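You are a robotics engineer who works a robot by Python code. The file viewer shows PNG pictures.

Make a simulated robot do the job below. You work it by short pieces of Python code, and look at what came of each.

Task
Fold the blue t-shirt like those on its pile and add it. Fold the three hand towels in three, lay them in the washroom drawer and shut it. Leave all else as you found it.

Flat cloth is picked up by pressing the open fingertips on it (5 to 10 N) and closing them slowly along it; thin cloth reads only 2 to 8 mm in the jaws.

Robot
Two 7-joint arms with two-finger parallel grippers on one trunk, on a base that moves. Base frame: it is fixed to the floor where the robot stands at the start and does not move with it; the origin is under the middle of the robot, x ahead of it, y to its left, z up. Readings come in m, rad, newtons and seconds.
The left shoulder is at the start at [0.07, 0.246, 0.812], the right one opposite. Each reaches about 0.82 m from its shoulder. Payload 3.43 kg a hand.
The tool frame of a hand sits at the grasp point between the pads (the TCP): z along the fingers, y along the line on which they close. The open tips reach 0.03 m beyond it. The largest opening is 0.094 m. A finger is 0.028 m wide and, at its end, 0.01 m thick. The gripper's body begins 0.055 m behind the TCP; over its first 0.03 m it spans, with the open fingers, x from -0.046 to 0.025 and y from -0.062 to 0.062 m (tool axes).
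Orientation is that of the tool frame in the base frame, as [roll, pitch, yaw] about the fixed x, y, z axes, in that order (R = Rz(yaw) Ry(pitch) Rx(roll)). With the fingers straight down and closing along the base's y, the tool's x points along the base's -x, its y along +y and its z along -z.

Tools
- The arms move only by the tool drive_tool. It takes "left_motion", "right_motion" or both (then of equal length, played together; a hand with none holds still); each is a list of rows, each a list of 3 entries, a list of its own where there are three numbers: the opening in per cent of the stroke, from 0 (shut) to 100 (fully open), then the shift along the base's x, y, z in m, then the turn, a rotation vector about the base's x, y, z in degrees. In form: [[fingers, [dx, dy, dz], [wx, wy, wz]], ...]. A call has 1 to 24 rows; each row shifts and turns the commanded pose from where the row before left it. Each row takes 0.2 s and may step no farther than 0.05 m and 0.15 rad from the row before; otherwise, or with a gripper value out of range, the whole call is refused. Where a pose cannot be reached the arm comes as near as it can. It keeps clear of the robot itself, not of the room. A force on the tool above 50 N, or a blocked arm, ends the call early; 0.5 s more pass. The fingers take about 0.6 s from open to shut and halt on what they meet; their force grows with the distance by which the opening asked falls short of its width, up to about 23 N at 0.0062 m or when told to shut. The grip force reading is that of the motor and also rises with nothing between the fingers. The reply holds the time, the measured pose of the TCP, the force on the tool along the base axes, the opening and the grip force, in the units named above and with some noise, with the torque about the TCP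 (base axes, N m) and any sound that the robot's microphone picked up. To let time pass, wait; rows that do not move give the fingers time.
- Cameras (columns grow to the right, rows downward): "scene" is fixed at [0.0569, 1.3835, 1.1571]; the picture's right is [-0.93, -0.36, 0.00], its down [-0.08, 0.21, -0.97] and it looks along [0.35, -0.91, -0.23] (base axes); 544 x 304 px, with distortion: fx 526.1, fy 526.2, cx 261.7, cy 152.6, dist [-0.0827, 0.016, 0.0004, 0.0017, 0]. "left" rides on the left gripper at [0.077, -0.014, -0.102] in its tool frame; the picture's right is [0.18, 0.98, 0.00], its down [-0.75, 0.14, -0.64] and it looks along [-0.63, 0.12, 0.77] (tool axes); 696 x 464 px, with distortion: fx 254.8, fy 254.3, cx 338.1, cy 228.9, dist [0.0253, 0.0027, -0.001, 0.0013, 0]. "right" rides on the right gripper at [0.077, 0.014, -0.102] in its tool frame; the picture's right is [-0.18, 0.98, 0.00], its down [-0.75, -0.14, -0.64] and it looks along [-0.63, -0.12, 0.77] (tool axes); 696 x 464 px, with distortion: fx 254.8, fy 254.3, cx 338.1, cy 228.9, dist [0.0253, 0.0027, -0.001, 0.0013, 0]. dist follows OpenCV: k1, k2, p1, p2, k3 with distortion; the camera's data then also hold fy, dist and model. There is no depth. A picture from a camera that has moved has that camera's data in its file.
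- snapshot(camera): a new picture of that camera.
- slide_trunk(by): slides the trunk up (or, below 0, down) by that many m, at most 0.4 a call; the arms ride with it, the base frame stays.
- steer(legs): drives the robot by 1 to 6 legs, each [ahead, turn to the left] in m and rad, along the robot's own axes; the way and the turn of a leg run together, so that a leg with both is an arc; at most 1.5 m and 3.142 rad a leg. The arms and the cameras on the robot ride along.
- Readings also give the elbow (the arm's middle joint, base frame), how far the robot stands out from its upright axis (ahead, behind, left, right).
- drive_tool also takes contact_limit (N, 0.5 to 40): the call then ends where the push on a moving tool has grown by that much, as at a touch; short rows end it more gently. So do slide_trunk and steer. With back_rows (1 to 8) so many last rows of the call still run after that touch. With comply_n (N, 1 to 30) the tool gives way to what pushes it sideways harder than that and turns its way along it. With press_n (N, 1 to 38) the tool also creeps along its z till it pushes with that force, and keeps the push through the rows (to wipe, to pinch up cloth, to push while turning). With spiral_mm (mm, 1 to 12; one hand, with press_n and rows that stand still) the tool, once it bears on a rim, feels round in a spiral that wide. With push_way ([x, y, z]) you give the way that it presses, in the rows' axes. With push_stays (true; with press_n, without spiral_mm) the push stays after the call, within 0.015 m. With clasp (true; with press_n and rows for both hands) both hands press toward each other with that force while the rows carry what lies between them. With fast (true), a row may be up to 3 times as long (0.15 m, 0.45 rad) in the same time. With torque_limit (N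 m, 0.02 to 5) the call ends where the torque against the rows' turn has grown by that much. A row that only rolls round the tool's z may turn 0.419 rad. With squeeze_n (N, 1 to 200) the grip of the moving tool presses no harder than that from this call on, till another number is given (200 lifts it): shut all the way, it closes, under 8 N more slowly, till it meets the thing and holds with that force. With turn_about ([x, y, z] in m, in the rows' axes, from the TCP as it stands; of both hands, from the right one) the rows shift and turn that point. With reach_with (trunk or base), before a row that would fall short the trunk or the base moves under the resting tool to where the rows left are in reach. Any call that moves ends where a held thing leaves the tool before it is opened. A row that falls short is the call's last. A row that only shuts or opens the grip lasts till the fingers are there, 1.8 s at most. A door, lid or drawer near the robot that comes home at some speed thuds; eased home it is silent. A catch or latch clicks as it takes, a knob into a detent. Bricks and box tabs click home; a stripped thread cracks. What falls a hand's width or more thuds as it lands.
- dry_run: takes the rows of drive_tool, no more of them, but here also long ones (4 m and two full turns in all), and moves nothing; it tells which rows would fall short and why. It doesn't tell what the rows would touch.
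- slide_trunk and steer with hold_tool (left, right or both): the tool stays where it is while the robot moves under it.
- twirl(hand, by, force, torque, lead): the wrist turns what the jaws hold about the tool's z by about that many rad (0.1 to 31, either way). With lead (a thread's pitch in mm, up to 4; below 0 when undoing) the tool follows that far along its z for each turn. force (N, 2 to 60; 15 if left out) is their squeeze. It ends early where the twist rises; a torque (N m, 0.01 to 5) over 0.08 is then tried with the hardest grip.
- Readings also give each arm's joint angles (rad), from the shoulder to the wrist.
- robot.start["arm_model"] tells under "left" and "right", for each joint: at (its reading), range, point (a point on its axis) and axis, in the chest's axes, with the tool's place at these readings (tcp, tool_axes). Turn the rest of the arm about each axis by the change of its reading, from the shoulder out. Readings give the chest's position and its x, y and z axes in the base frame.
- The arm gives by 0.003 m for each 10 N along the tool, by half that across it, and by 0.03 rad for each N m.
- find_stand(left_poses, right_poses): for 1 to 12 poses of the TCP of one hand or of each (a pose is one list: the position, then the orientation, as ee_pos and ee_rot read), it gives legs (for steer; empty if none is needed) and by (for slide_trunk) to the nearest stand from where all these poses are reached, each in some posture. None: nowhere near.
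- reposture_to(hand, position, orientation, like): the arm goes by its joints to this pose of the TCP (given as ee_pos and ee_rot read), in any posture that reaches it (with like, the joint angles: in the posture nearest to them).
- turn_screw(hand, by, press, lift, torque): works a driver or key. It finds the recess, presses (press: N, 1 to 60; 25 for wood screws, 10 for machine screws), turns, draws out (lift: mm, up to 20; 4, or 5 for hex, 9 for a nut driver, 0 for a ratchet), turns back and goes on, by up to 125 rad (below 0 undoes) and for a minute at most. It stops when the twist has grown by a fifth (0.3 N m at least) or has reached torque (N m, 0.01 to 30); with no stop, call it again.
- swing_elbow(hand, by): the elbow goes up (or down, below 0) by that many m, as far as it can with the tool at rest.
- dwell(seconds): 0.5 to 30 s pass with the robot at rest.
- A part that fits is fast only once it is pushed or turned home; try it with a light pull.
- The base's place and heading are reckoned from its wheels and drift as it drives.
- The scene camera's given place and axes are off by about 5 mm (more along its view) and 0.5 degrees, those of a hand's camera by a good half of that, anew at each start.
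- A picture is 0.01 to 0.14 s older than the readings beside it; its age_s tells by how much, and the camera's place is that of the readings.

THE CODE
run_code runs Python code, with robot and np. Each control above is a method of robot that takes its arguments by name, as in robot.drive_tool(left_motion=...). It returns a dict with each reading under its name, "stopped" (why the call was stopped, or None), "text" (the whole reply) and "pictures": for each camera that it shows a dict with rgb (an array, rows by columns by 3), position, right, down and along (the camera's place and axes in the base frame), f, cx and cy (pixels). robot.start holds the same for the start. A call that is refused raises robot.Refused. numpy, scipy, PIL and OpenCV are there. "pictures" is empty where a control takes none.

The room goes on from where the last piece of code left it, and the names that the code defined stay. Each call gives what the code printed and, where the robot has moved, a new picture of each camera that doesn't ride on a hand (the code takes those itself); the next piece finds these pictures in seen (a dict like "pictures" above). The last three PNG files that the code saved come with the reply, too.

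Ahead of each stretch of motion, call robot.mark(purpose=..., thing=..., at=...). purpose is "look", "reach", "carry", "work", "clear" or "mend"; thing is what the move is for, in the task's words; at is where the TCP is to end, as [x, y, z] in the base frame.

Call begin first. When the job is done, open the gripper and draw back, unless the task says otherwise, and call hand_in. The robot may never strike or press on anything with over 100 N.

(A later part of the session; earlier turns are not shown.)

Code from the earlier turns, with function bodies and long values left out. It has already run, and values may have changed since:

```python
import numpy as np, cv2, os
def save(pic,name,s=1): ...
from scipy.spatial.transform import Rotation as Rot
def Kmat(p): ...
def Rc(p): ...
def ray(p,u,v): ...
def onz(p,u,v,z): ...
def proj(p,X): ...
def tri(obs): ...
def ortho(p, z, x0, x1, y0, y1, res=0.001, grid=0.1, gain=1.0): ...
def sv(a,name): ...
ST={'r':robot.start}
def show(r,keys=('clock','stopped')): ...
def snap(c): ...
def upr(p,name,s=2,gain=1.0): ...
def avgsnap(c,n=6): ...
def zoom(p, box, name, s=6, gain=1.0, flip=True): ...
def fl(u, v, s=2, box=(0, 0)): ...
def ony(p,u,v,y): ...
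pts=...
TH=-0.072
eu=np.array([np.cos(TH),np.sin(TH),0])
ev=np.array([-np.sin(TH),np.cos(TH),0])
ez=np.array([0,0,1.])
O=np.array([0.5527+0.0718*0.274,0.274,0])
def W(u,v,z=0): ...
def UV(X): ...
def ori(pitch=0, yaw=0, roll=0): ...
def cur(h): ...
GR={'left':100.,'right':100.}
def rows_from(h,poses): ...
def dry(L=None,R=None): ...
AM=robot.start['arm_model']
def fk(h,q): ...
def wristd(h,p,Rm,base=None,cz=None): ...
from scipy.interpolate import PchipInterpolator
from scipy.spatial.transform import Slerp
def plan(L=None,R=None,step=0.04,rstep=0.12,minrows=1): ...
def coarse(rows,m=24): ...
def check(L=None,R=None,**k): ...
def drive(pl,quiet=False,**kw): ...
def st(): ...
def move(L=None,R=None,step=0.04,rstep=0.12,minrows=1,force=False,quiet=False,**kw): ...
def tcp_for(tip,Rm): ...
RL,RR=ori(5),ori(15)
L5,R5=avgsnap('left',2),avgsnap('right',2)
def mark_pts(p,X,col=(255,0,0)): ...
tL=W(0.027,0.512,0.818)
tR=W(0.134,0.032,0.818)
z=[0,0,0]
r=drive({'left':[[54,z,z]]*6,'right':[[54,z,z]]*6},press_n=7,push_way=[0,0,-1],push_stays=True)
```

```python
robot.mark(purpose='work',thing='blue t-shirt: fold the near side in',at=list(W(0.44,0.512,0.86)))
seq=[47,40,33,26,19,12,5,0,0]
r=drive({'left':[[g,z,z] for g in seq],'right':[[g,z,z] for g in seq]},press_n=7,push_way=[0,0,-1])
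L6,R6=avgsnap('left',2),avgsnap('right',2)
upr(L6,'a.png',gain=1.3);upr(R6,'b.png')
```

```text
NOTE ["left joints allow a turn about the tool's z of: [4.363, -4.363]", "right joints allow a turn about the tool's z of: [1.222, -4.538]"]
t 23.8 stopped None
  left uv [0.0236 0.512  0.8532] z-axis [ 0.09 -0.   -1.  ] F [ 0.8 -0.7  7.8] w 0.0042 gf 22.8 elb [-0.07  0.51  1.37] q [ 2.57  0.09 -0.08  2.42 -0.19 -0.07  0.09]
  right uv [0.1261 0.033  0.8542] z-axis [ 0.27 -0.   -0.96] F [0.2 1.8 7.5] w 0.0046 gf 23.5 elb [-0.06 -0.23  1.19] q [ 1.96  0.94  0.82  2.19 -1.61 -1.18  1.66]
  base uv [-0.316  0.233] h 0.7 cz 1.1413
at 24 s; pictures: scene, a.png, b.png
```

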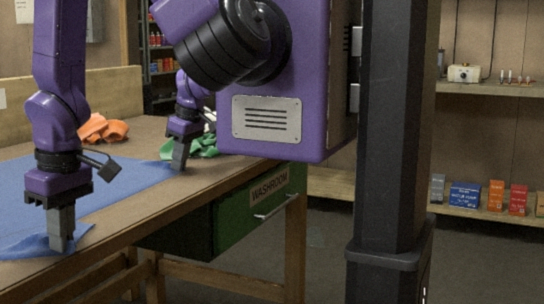

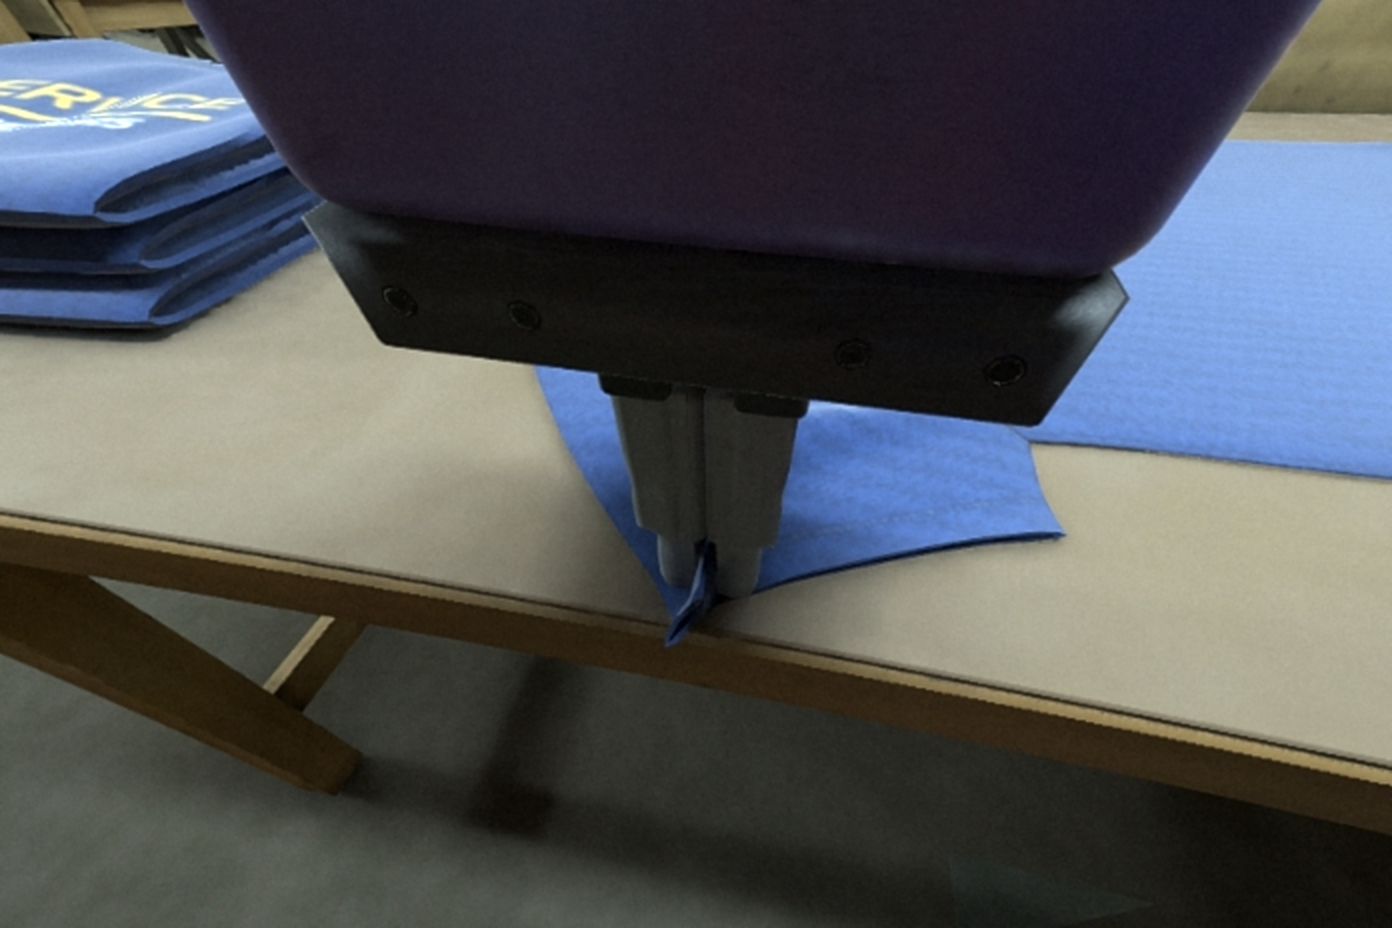

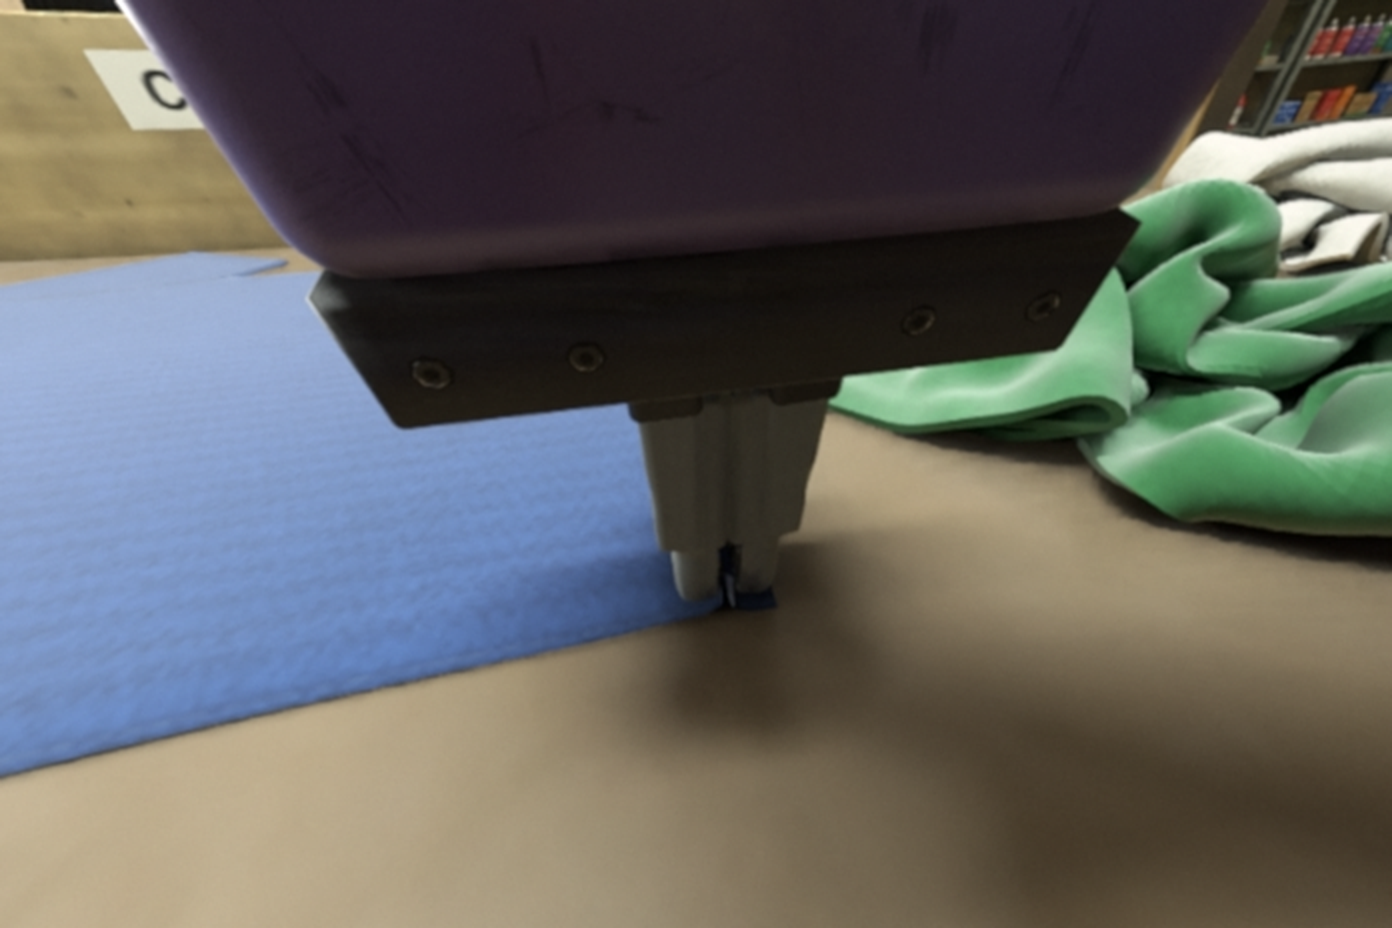

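```python
Sx=snap('scene')
for y in (0.53,0.60,0.65): print(y,[ (ony(Sx,u,v,y)-[0.274,0,0]).round(3) for u,v in [(345,250),(356,200),(348,300),(216,152)]])
def arc(uf,rad,v,phis,pitches,sgn=1,k=0.87,z0=0.823,yaw=0):
    o=[]
    for ph,pi in zip(phis,pitches):
        Rm=ori(pi,yaw);a=np.radians(ph)
        o.append((tcp_for(W(uf-sgn*rad*np.cos(a),v,z0+k*rad*np.sin(a)),Rm),Rm,0))
    return o
Lw=arc(0.226,0.195,0.510,[20,45,70,90],[0,-8,-17,-25]);Rw=arc(0.226,0.090,0.040,[20,45,70,90],[8,-3,-15,-25])
r=move(Lw,Rw,step=0.025)
L7,R7=avgsnap('left',2),avgsnap('right',2)
upr(L7,'a.png',gain=1.3);upr(R7,'b.png');save(snap('scene'),'c.png',2.5)
```

```text
0.53 [array([-0.041,  0.53 ,  0.779]), array([-0.056,  0.53 ,  0.873]), array([-0.05 ,  0.53 ,  0.683]), array([0.208, 0.53 , 0.935])]
0.6 [array([-0.055,  0.6  ,  0.81 ]), array([-0.069,  0.6  ,  0.896]), array([-0.064,  0.6  ,  0.721]), array([0.173, 0.6  , 0.953])]
0.65 [array([-0.066,  0.65 ,  0.832]), array([-0.079,  0.65 ,  0.913]), array([-0.074,  0.65 ,  0.749]), array([0.148, 0.65 , 0.966])]
NOTE ["left joints allow a turn about the tool's z of: [4.712, -2.618]", "right joints allow a turn about the tool's z of: [2.443, -4.887]"]
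t 26.8 stopped None
  left uv [0.2389 0.511  1.0163] z-axis [-0.43  0.   -0.9 ] F [0.1 0.4 1.4] w 0.0038 gf 22.7 elb [-0.    0.51  1.29] q [ 2.21  0.08  0.07  1.03  0.54 -1.98  0.66]
  right uv [0.2398 0.0397 0.9247] z-axis [-0.42 -0.   -0.91] F [ 1.1 -1.5  0.7] w 0.0042 gf 23.0 elb [ 0.03 -0.1   1.19] q [ 1.82  0.4   0.94  1.07 -0.22 -1.98  1.15]
  base uv [-0.316  0.233] h 0.7 cz 1.1404
at 28 s; pictures: scene, a.png, b.png, c.png
```

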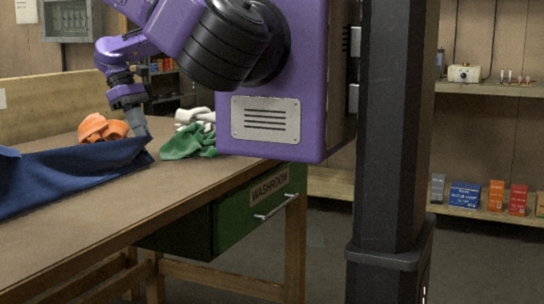

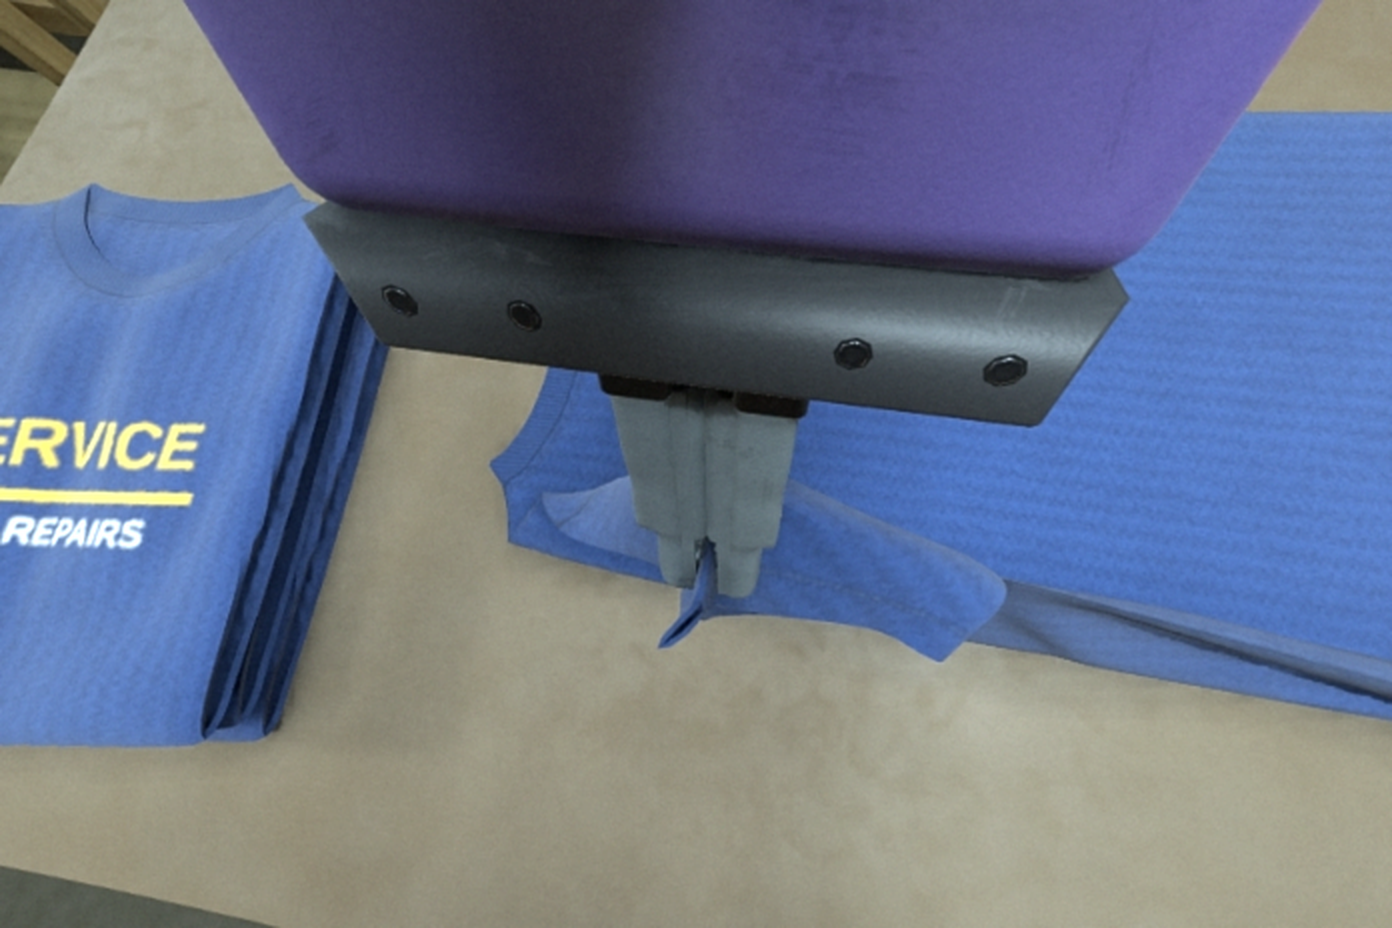

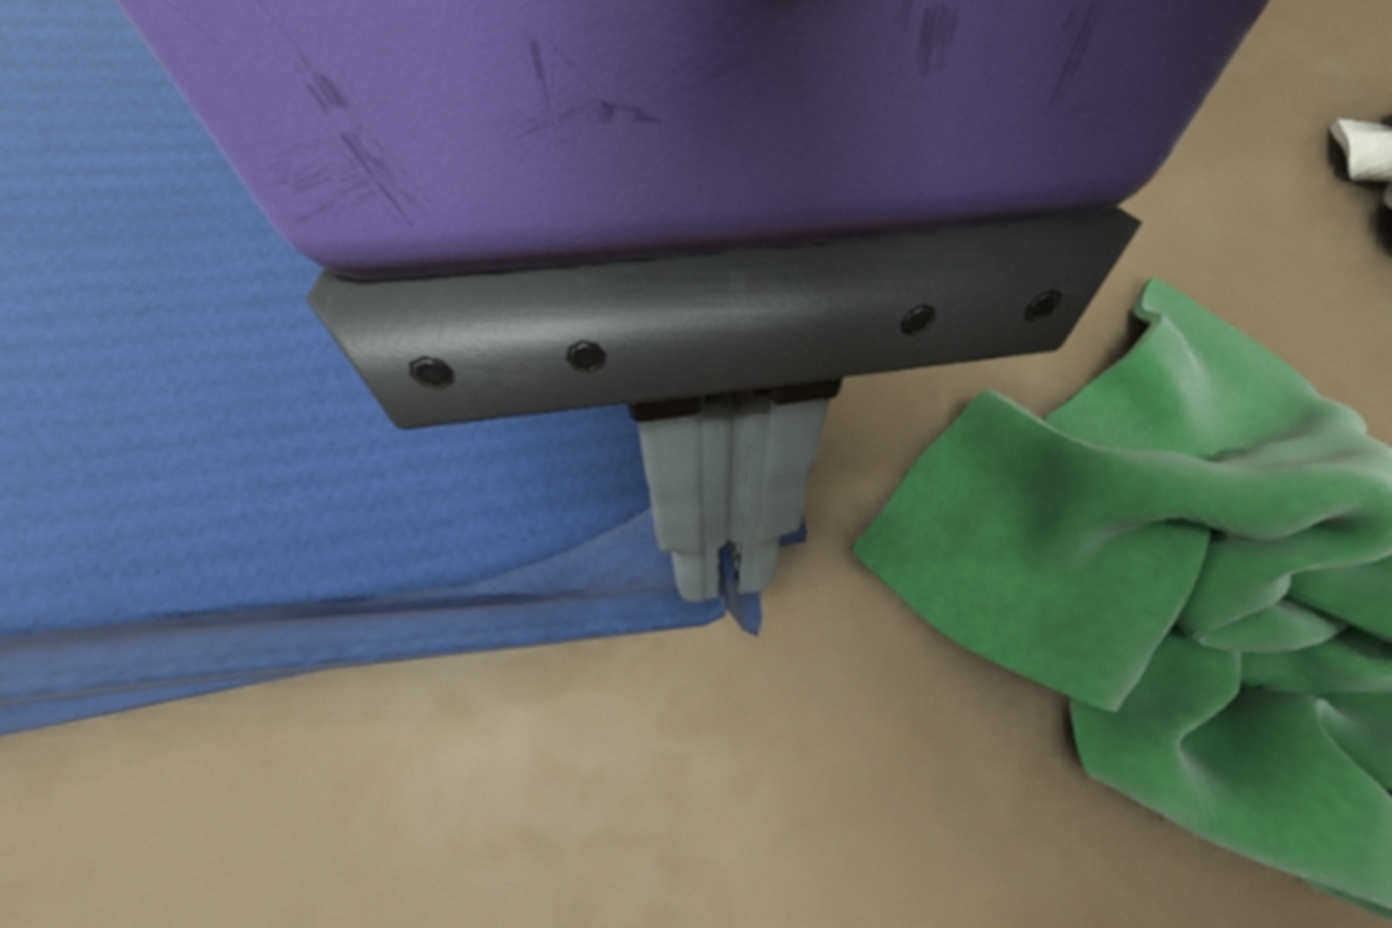

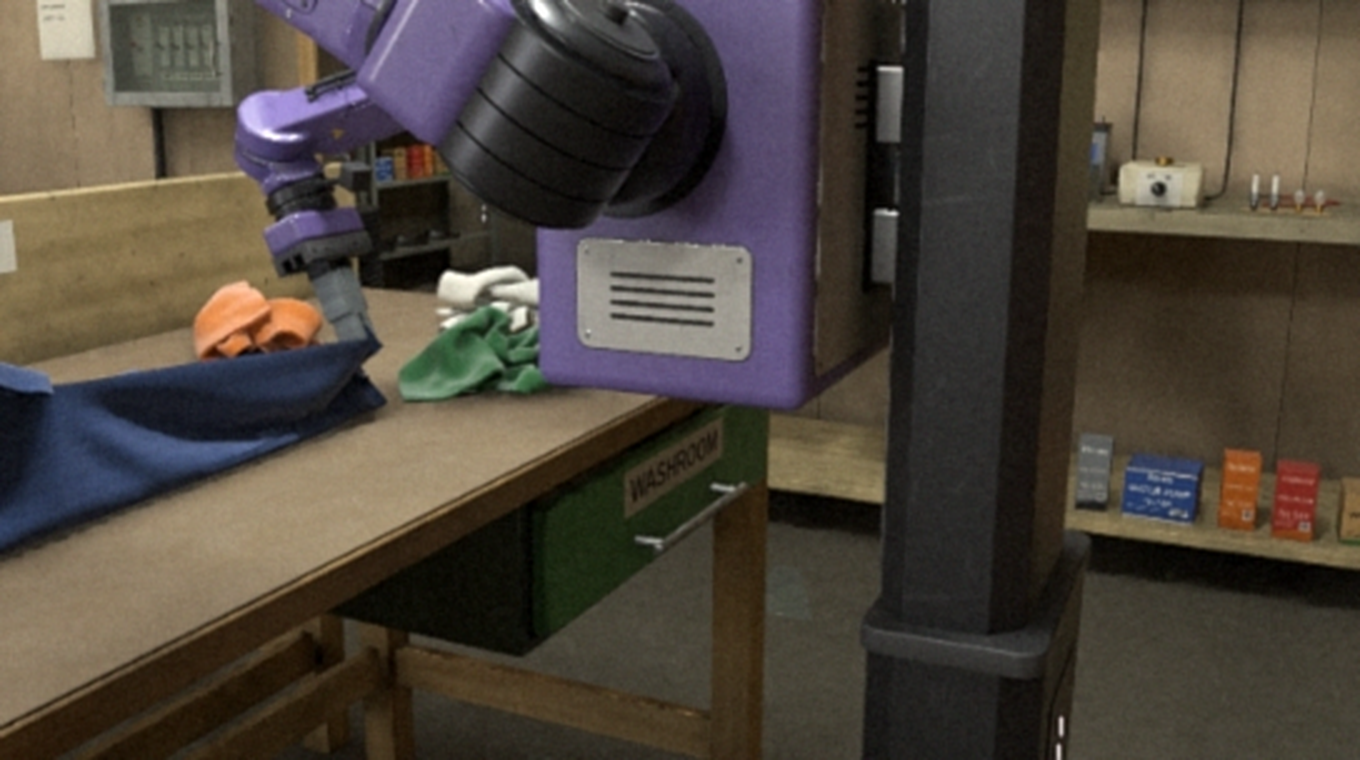

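```python
r=robot.steer(legs=[[0.28,0]],hold_tool='both');ST['r']=r;st();print(r['text'][-300:])
Lw=arc(0.226,0.195,0.510,[110,135,155],[-33,-43,-50],k=0.85);Rw=arc(0.226,0.088,0.040,[110,135,155],[-33,-43,-50],k=0.85)
print(check(Lw+arc(0.226,0.195,0.510,[174],[-55]),Rw+arc(0.226,0.088,0.040,[168],[-55])))
L8,R8=avgsnap('left',2),avgsnap('right',2)
def ortho_uv(p,z,u0,u1,v0,v1,res=0.001,grid=0.1,gain=1.0):
    q=dict(p);B=np.array([eu,ev,ez]);q['position']=B@(np.array(p['position'])-O)
    for k in ('right','down','along'): q[k]=B@np.array(p[k])
    return ortho(q,z,u0,u1,v0,v1,res,grid,gain)
sv(ortho_uv(L8,0.822,-0.05,0.8,-0.2,1.1,0.001,gain=1.3),'a.png');sv(ortho_uv(R8,0.822,-0.05,0.8,-0.5,0.7,0.001),'b.png')
```

```text
t 34.0 stopped None
  left uv [0.2355 0.509  1.0168] z-axis [-0.42  0.01 -0.91] F [0.8 0.2 1. ] w 0.0038 gf 23.0 elb [0.07 0.52 1.41] q [ 2.89  0.13 -0.01  2.14  0.26 -1.41  0.47]
  right uv [0.2341 0.038  0.9241] z-axis [-0.43  0.01 -0.9 ] F [ 1.6 -1.5  0.8] w 0.0042 gf 23.0 elb [ 0.15 -0.22  1.23] q [ 2.12  0.92  0.83  2.15 -0.54 -1.66  1.48]
  base uv [-0.102  0.235] h 0.1 cz 1.1414
ow: [0.703, 0.041, 1.226]
trunk travel left (down, up): [-0.721, 0.119]
robot x, y, heading: [0.4879, 0.516, -0.071]
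stands out: [0.48, 0.27, 0.34, 0.54]
chest position: [0.4874, 0.5179, 1.1414]
chest axes: [[0.998, -0.0626, -0.0004], [0.0626, 0.998, 0.0002], [0.0004, -0.0002, 1.0]]
cut short: leg 1
left hand would fall short: row 7, 8 (row 7: joint 6 at its end (1 is at the shoulder); short by 0.012 m and 0.017 rad; no clear posture reaches the last pose from here; it does with the base 0.1 m ahead and 0.0 to the left; it does with the tool turned by [-0.035, -0.524, 0.0] rad about the base axes; with reach_with the robot looks for a place from which the rows are in reach)
at 34 s; pictures: scene, a.png, b.png
```

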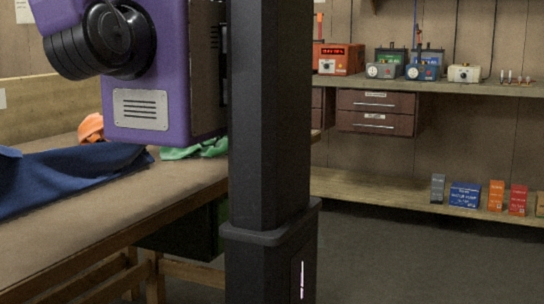

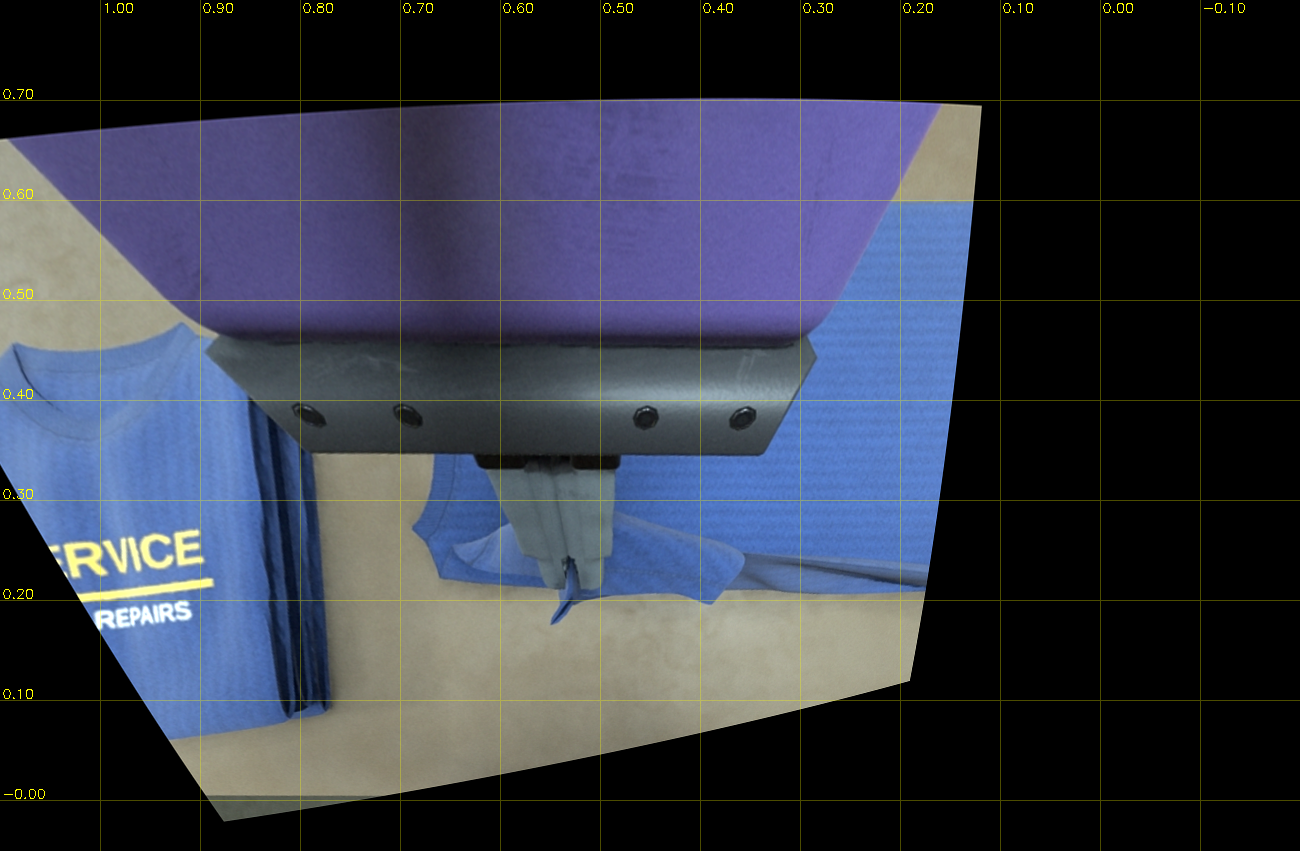

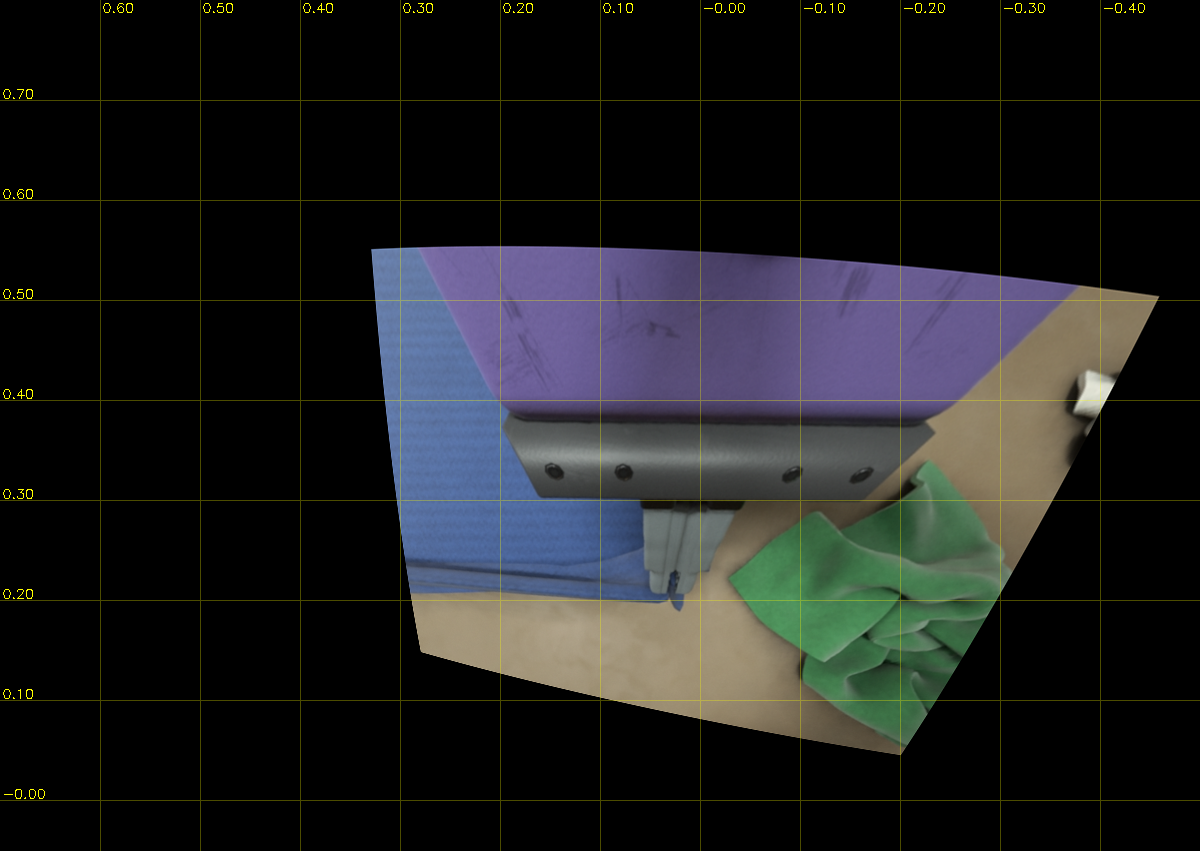

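```python
UF=0.212
r=move(arc(UF,0.195,0.508,[112,132],[-32,-38],k=0.87),arc(UF,0.090,0.040,[112,130],[-33,-43],k=0.87),step=0.025)
r=robot.steer(legs=[[0.08,0]],hold_tool='both');ST['r']=r;st();print(r['text'][-30:])
for pit in (-45,-50,-55,-60):
    print(pit,check(arc(UF,0.195,0.508,[155,173],[(pit-38)/2,pit]),arc(UF,0.088,0.040,[150,166],[-55,-65])))
L8,R8=avgsnap('left',2),avgsnap('right',2)
upr(L8,'a.png',gain=1.3);upr(R8,'b.png')
```

```text
NOTE ["left joints allow a turn about the tool's z of: [4.887, -2.618]", "right joints allow a turn about the tool's z of: [2.618, -5.236]"]
t 36.2 stopped None
  left uv [0.3606 0.5087 0.9725] z-axis [-0.62 -0.   -0.79] F [0.5 0.8 1.5] w 0.0038 gf 22.2 elb [0.2  0.51 1.31] q [ 2.3   0.09  0.04  1.42  0.5  -1.88  0.62]
  right uv [0.2905 0.0401 0.9047] z-axis [-0.68  0.   -0.73] F [ 1.2 -2.3  0.5] w 0.0042 gf 22.9 elb [ 0.21 -0.16  1.21] q [ 1.94  0.63  0.81  1.67 -0.13 -1.92  1.32]
  base uv [-0.102  0.235] h 0.1 cz 1.1414
t 38.8 stopped None
  left uv [0.3607 0.5077 0.9728] z-axis [-0.61 -0.   -0.79] F [0.7 0.7 1.8] w 0.0038 gf 22.9 elb [0.24 0.52 1.36] q [ 2.52  0.11  0.02  1.81  0.38 -1.64  0.52]
  right uv [0.2896 0.0394 0.9048] z-axis [-0.68  0.   -0.73] F [ 1.7 -2.5  0.6] w 0.0042 gf 23.1 elb [ 0.26 -0.2   1.21] q [ 2.    0.8   0.78  2.01 -0.28 -1.78  1.41]
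  base uv [-0.02  0.24] h 0.6 cz 1.1414
 -0.0001], [0.0001, 0.0, 1.0]]
-45 every row is in reach
-50 every row is in reach
-55 every row is in reach
-60 every row is in reach
at 39 s; pictures: scene, a.png, b.png
```

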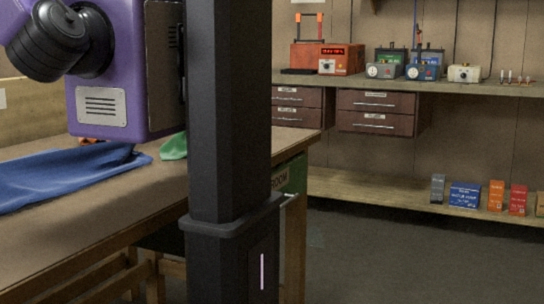

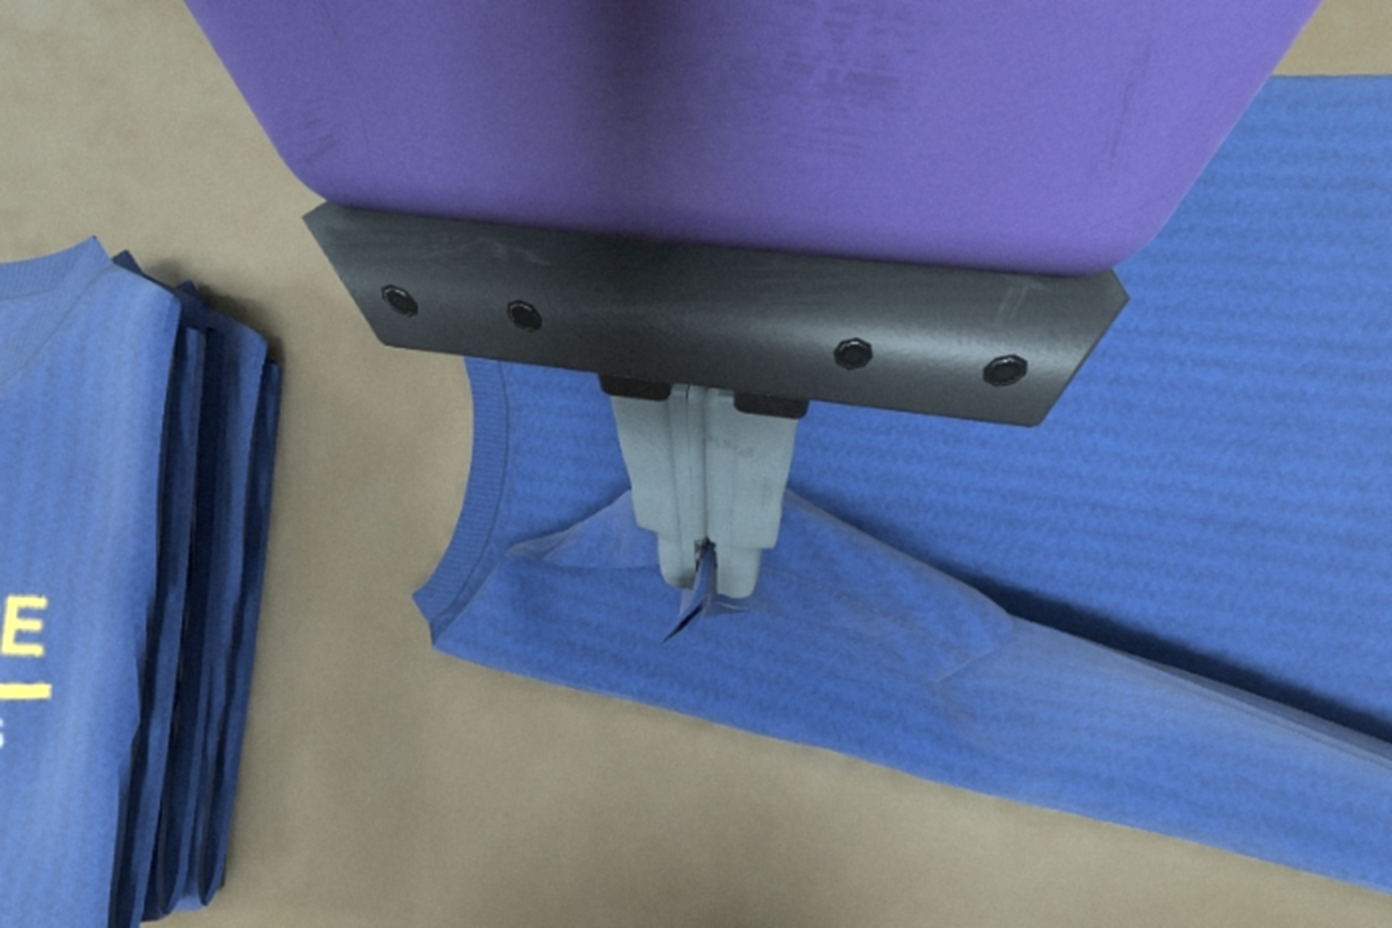

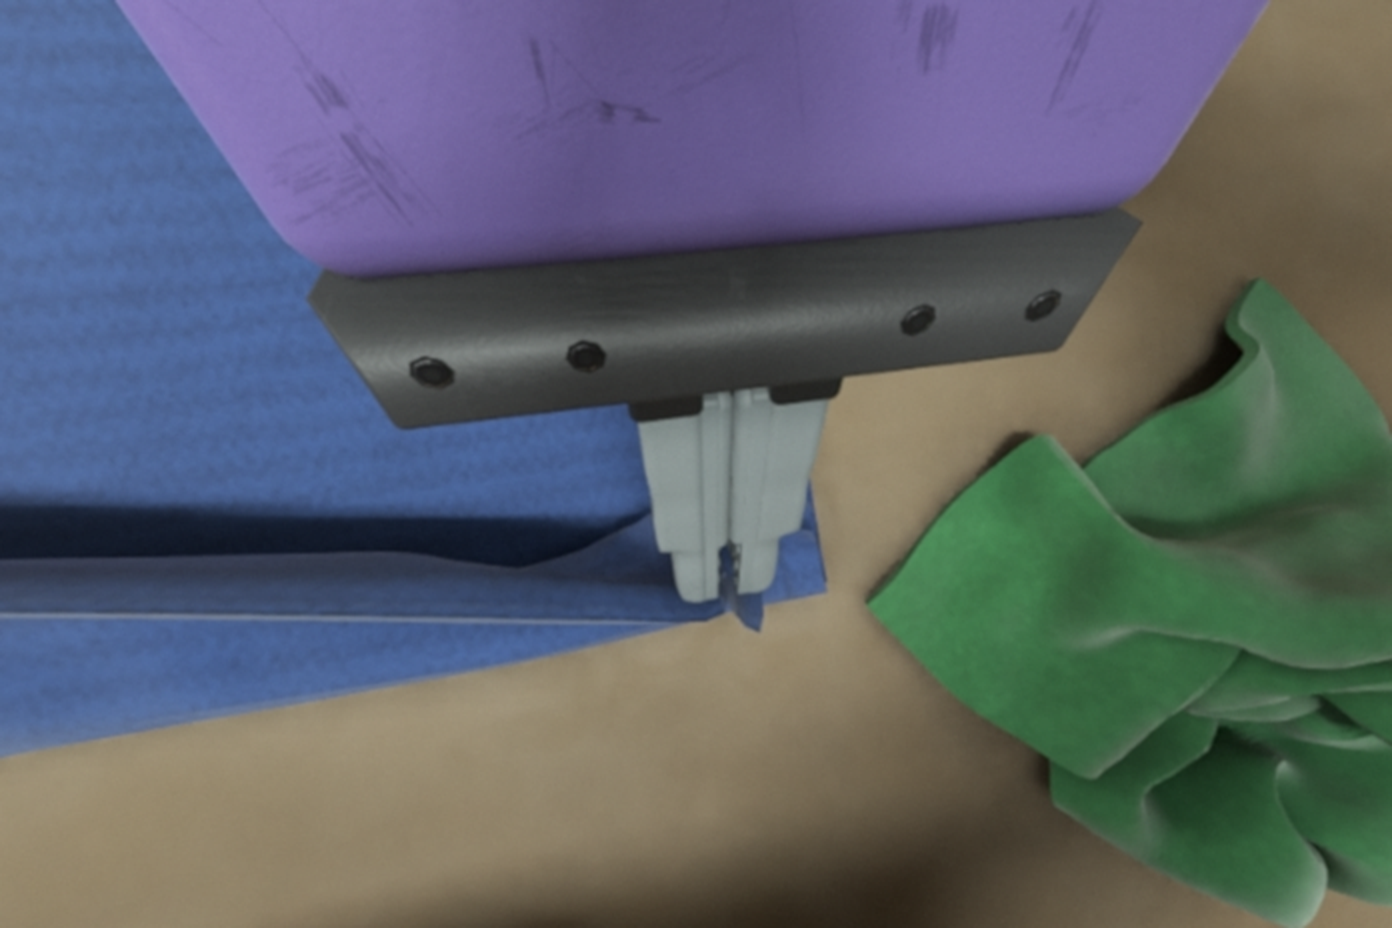

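```python
def uvp(p,u,v,z=0.823): return UV(onz(p,*fl(u,v),z))[:2].round(3)
print('neck',uvp(L8,413,597,0.821),'fold',[uvp(L8,*x,0.826) for x in [(433,648),(700,716),(1000,795),(1385,887)]],'far edge',uvp(L8,1330,76,0.821))
print('fold R',[uvp(R8,*x,0.826) for x in [(5,755),(300,705),(600,645),(826,591)]])
Sx=avgsnap('scene',3);zoom(Sx,(0,110,200,240),'a.png',6,1.3,False)
```

```text
neck [0.271 0.688] fold [array([0.246, 0.668]), array([0.237, 0.513]), array([0.229, 0.362]), array([0.228, 0.206])] far edge [0.597 0.258]
fold R [array([0.229, 0.278]), array([0.226, 0.193]), array([0.226, 0.085]), array([ 0.231, -0.01 ])]
at 39 s; pictures: a.png
```

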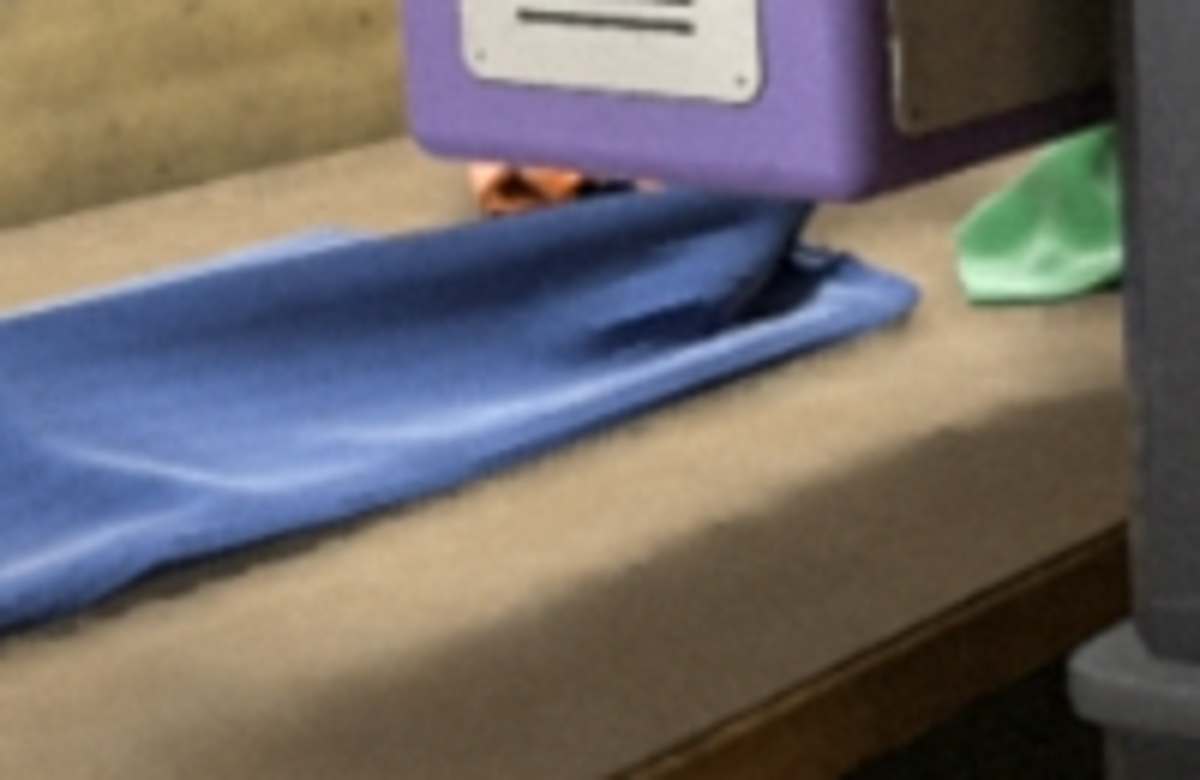

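```python
def TP(u,v,h,pitch=0,g=None,yaw=0,roll=0,z0=0.823):
    Rm=ori(pitch,yaw,roll);return (tcp_for(W(u,v,z0+h),Rm),Rm,g)
for pit in (-38,-50,-60):
    print(pit,check([TP(0.26,0.508,0.17,(pit-38)/2),TP(0.19,0.508,0.185,pit)],[TP(0.23,0.04,0.075,-45),TP(0.195,0.04,0.08,-45)]))
```

```text
-38 every row is in reach
-50 every row is in reach
-60 every row is in reach
at 39 s; pictures: scene
```

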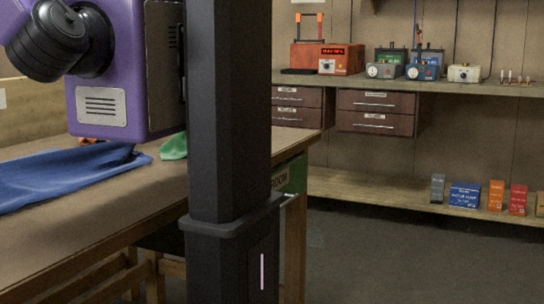

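```python
robot.mark(purpose='mend',thing='blue t-shirt: near fold rolled too far',at=list(W(0.22,0.508,1.02)))
r=move([TP(0.26,0.508,0.17,-44),TP(0.187,0.508,0.185,-50)],[TP(0.23,0.04,0.075,-45),TP(0.19,0.04,0.08,-45)],step=0.025)
L8,R8=avgsnap('left',2),avgsnap('right',2)
sv(ortho_uv(L8,0.824,0.05,0.65,0,0.9,0.0008,0.05,gain=1.3),'a.png');sv(ortho_uv(R8,0.824,0.05,0.65,-0.2,0.5,0.0008,0.05),'b.png')
```

```text
NOTE ["left joints allow a turn about the tool's z of: [5.411, -1.047]", "right joints allow a turn about the tool's z of: [2.793, -5.585]"]
t 40.7 stopped None
  left uv [0.2091 0.5075 1.0271] z-axis [-0.77 -0.   -0.64] F [1.4 1.3 2.1] w 0.0038 gf 22.6 elb [0.15 0.51 1.41] q [ 2.89  0.1  -0.04  2.31  0.43 -1.75  0.57]
  right uv [0.2105 0.0396 0.9243] z-axis [-0.71  0.   -0.71] F [ 1.7 -2.4  0.4] w 0.0042 gf 23.4 elb [ 0.22 -0.23  1.22] q [ 2.13  0.94  0.71  2.3  -0.32 -1.71  1.51]
  base uv [-0.02  0.24] h 0.6 cz 1.1411
at 41 s; pictures: scene, a.png, b.png
```

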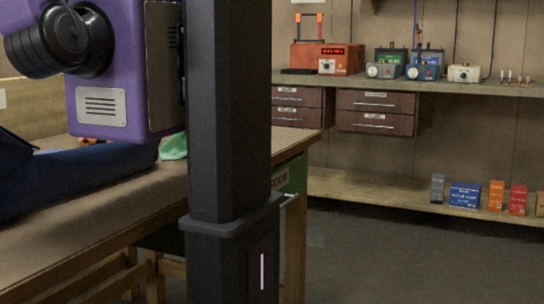

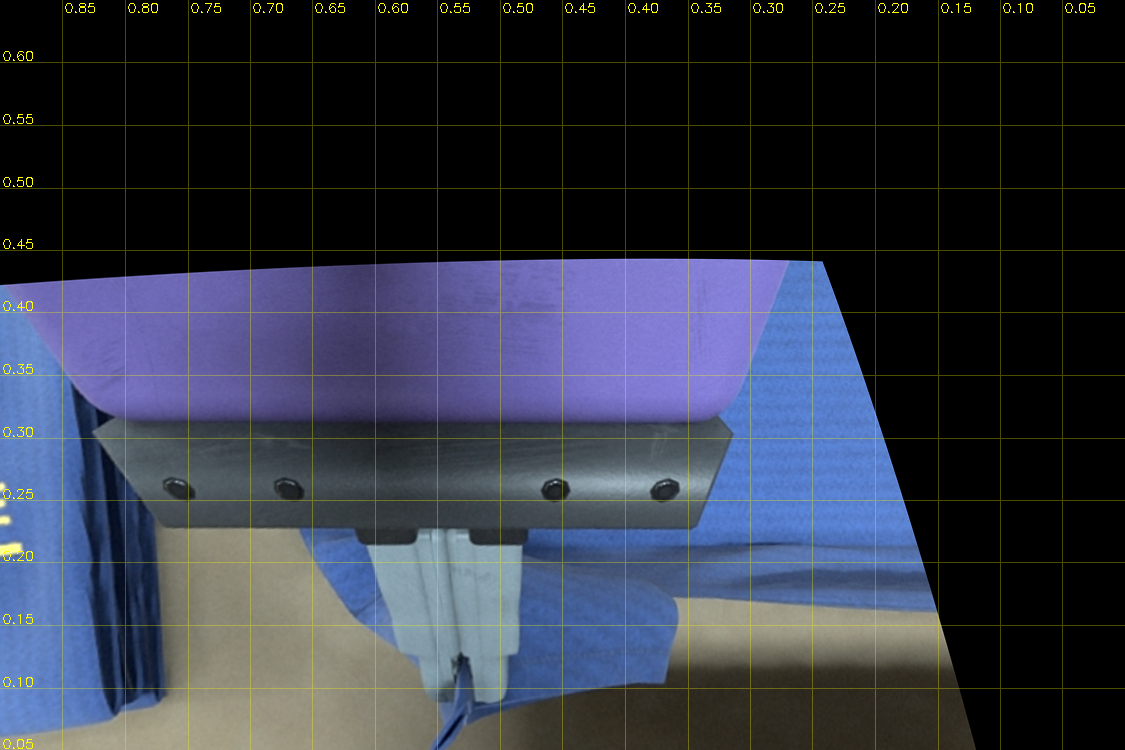

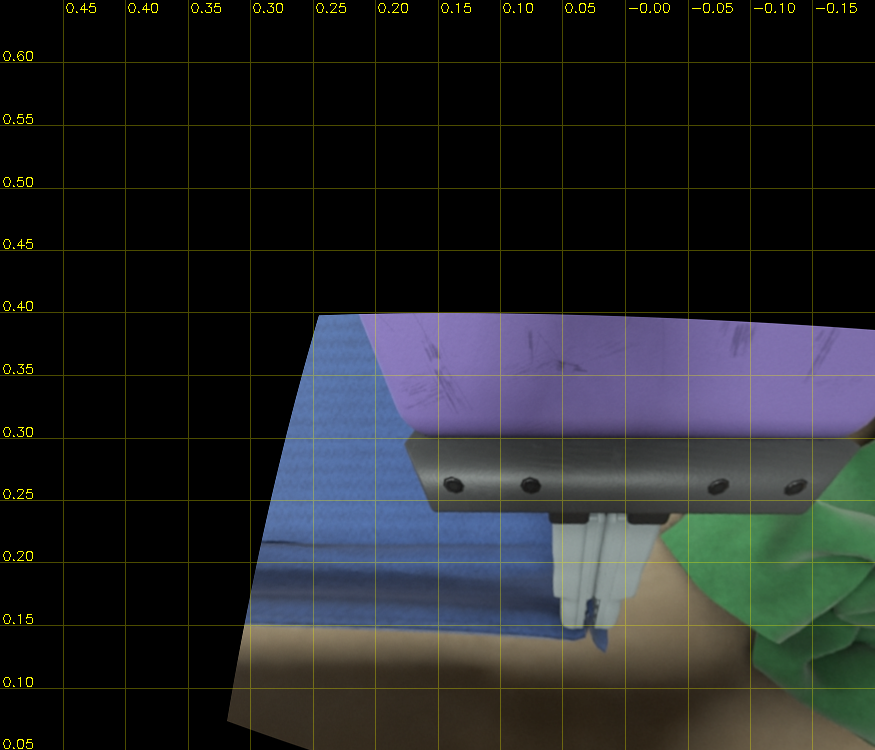

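```python
robot.mark(purpose='work',thing='blue t-shirt: fold the near side in',at=list(W(0.40,0.508,0.86)))
r=move([TP(0.25,0.508,0.13,-55),TP(0.32,0.508,0.068,-59),TP(0.378,0.508,0.022,-62)],[TP(0.218,0.04,0.058,-52),TP(0.248,0.04,0.037,-58),TP(0.277,0.04,0.02,-62)],step=0.025)
L8,R8=avgsnap('left',2),avgsnap('right',2)
sv(ortho_uv(L8,0.826,0.05,0.65,0,0.9,0.0008,0.05,gain=1.3),'a.png');sv(ortho_uv(R8,0.826,0.05,0.65,-0.2,0.5,0.0008,0.05),'b.png')
```

```text
NOTE ["left joints allow a turn about the tool's z of: [4.712, -2.443]", "right joints allow a turn about the tool's z of: [2.618, -5.236]"]
t 43.6 stopped None
  left uv [0.4046 0.5081 0.8594] z-axis [-0.88 -0.   -0.47] F [0.8 2.  3.6] w 0.0038 gf 22.9 elb [0.33 0.5  1.18] q [ 1.82  0.06  0.03  1.11  0.73 -2.24  0.8 ]
  right uv [0.304  0.0407 0.8572] z-axis [-0.88 -0.   -0.47] F [ 0.9 -3.2  1.8] w 0.0042 gf 23.1 elb [ 0.3  -0.15  1.17] q [ 1.75  0.58  0.74  1.65  0.04 -2.01  1.33]
  base uv [-0.02  0.24] h 0.6 cz 1.1422
at 44 s; pictures: scene, a.png, b.png
```

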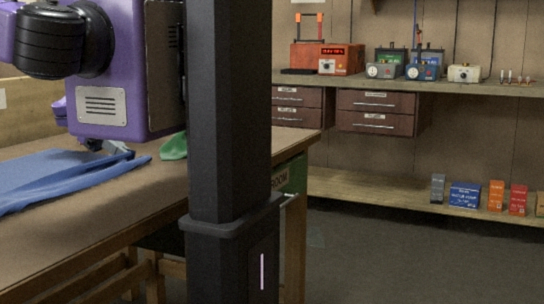

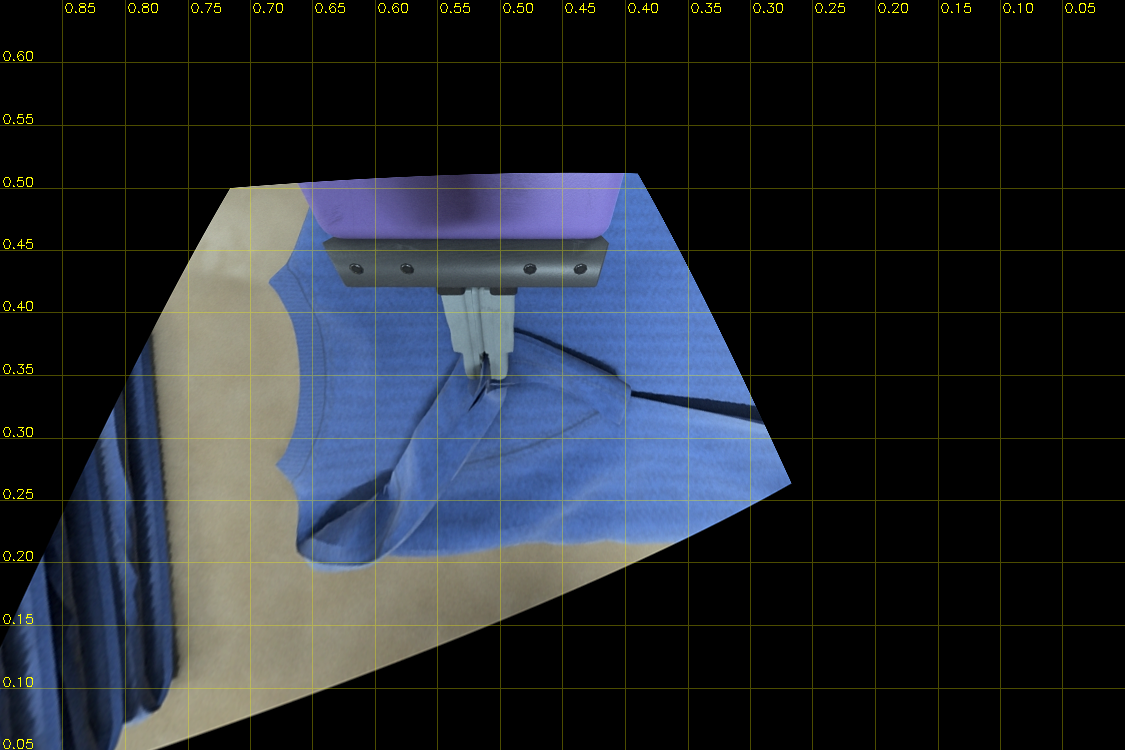

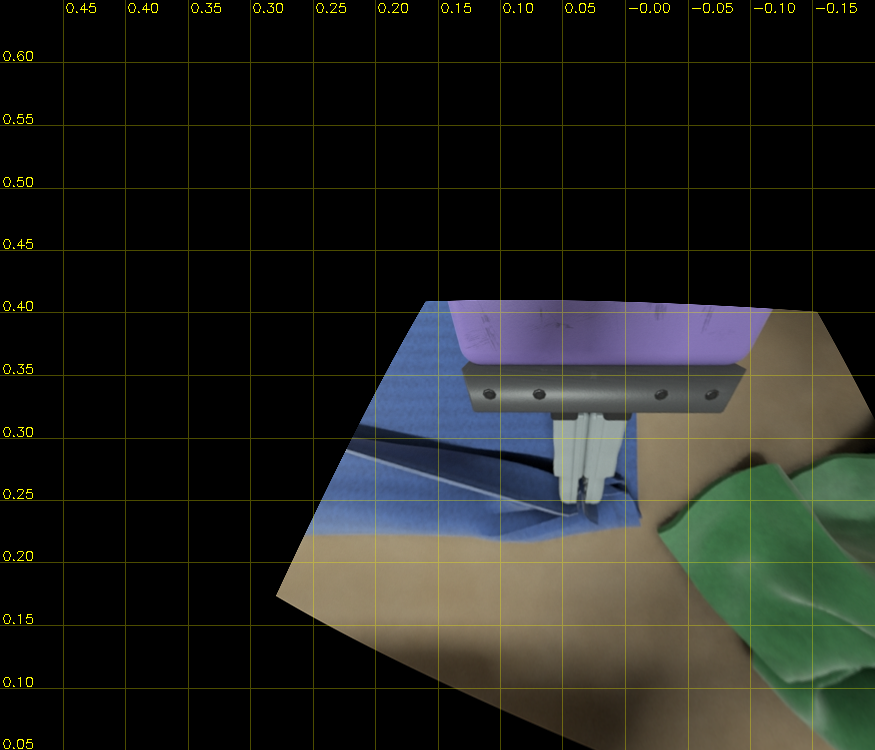

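```python
zoom(L8,(80,180,600,464),'a.png',3,1.3);zoom(R8,(0,200,520,464),'b.png',3,1.2)
Sx=avgsnap('scene',3);zoom(Sx,(0,120,200,240),'c.png',6,1.3,False)
```

```text
at 44 s; pictures: a.png, b.png, c.png
```

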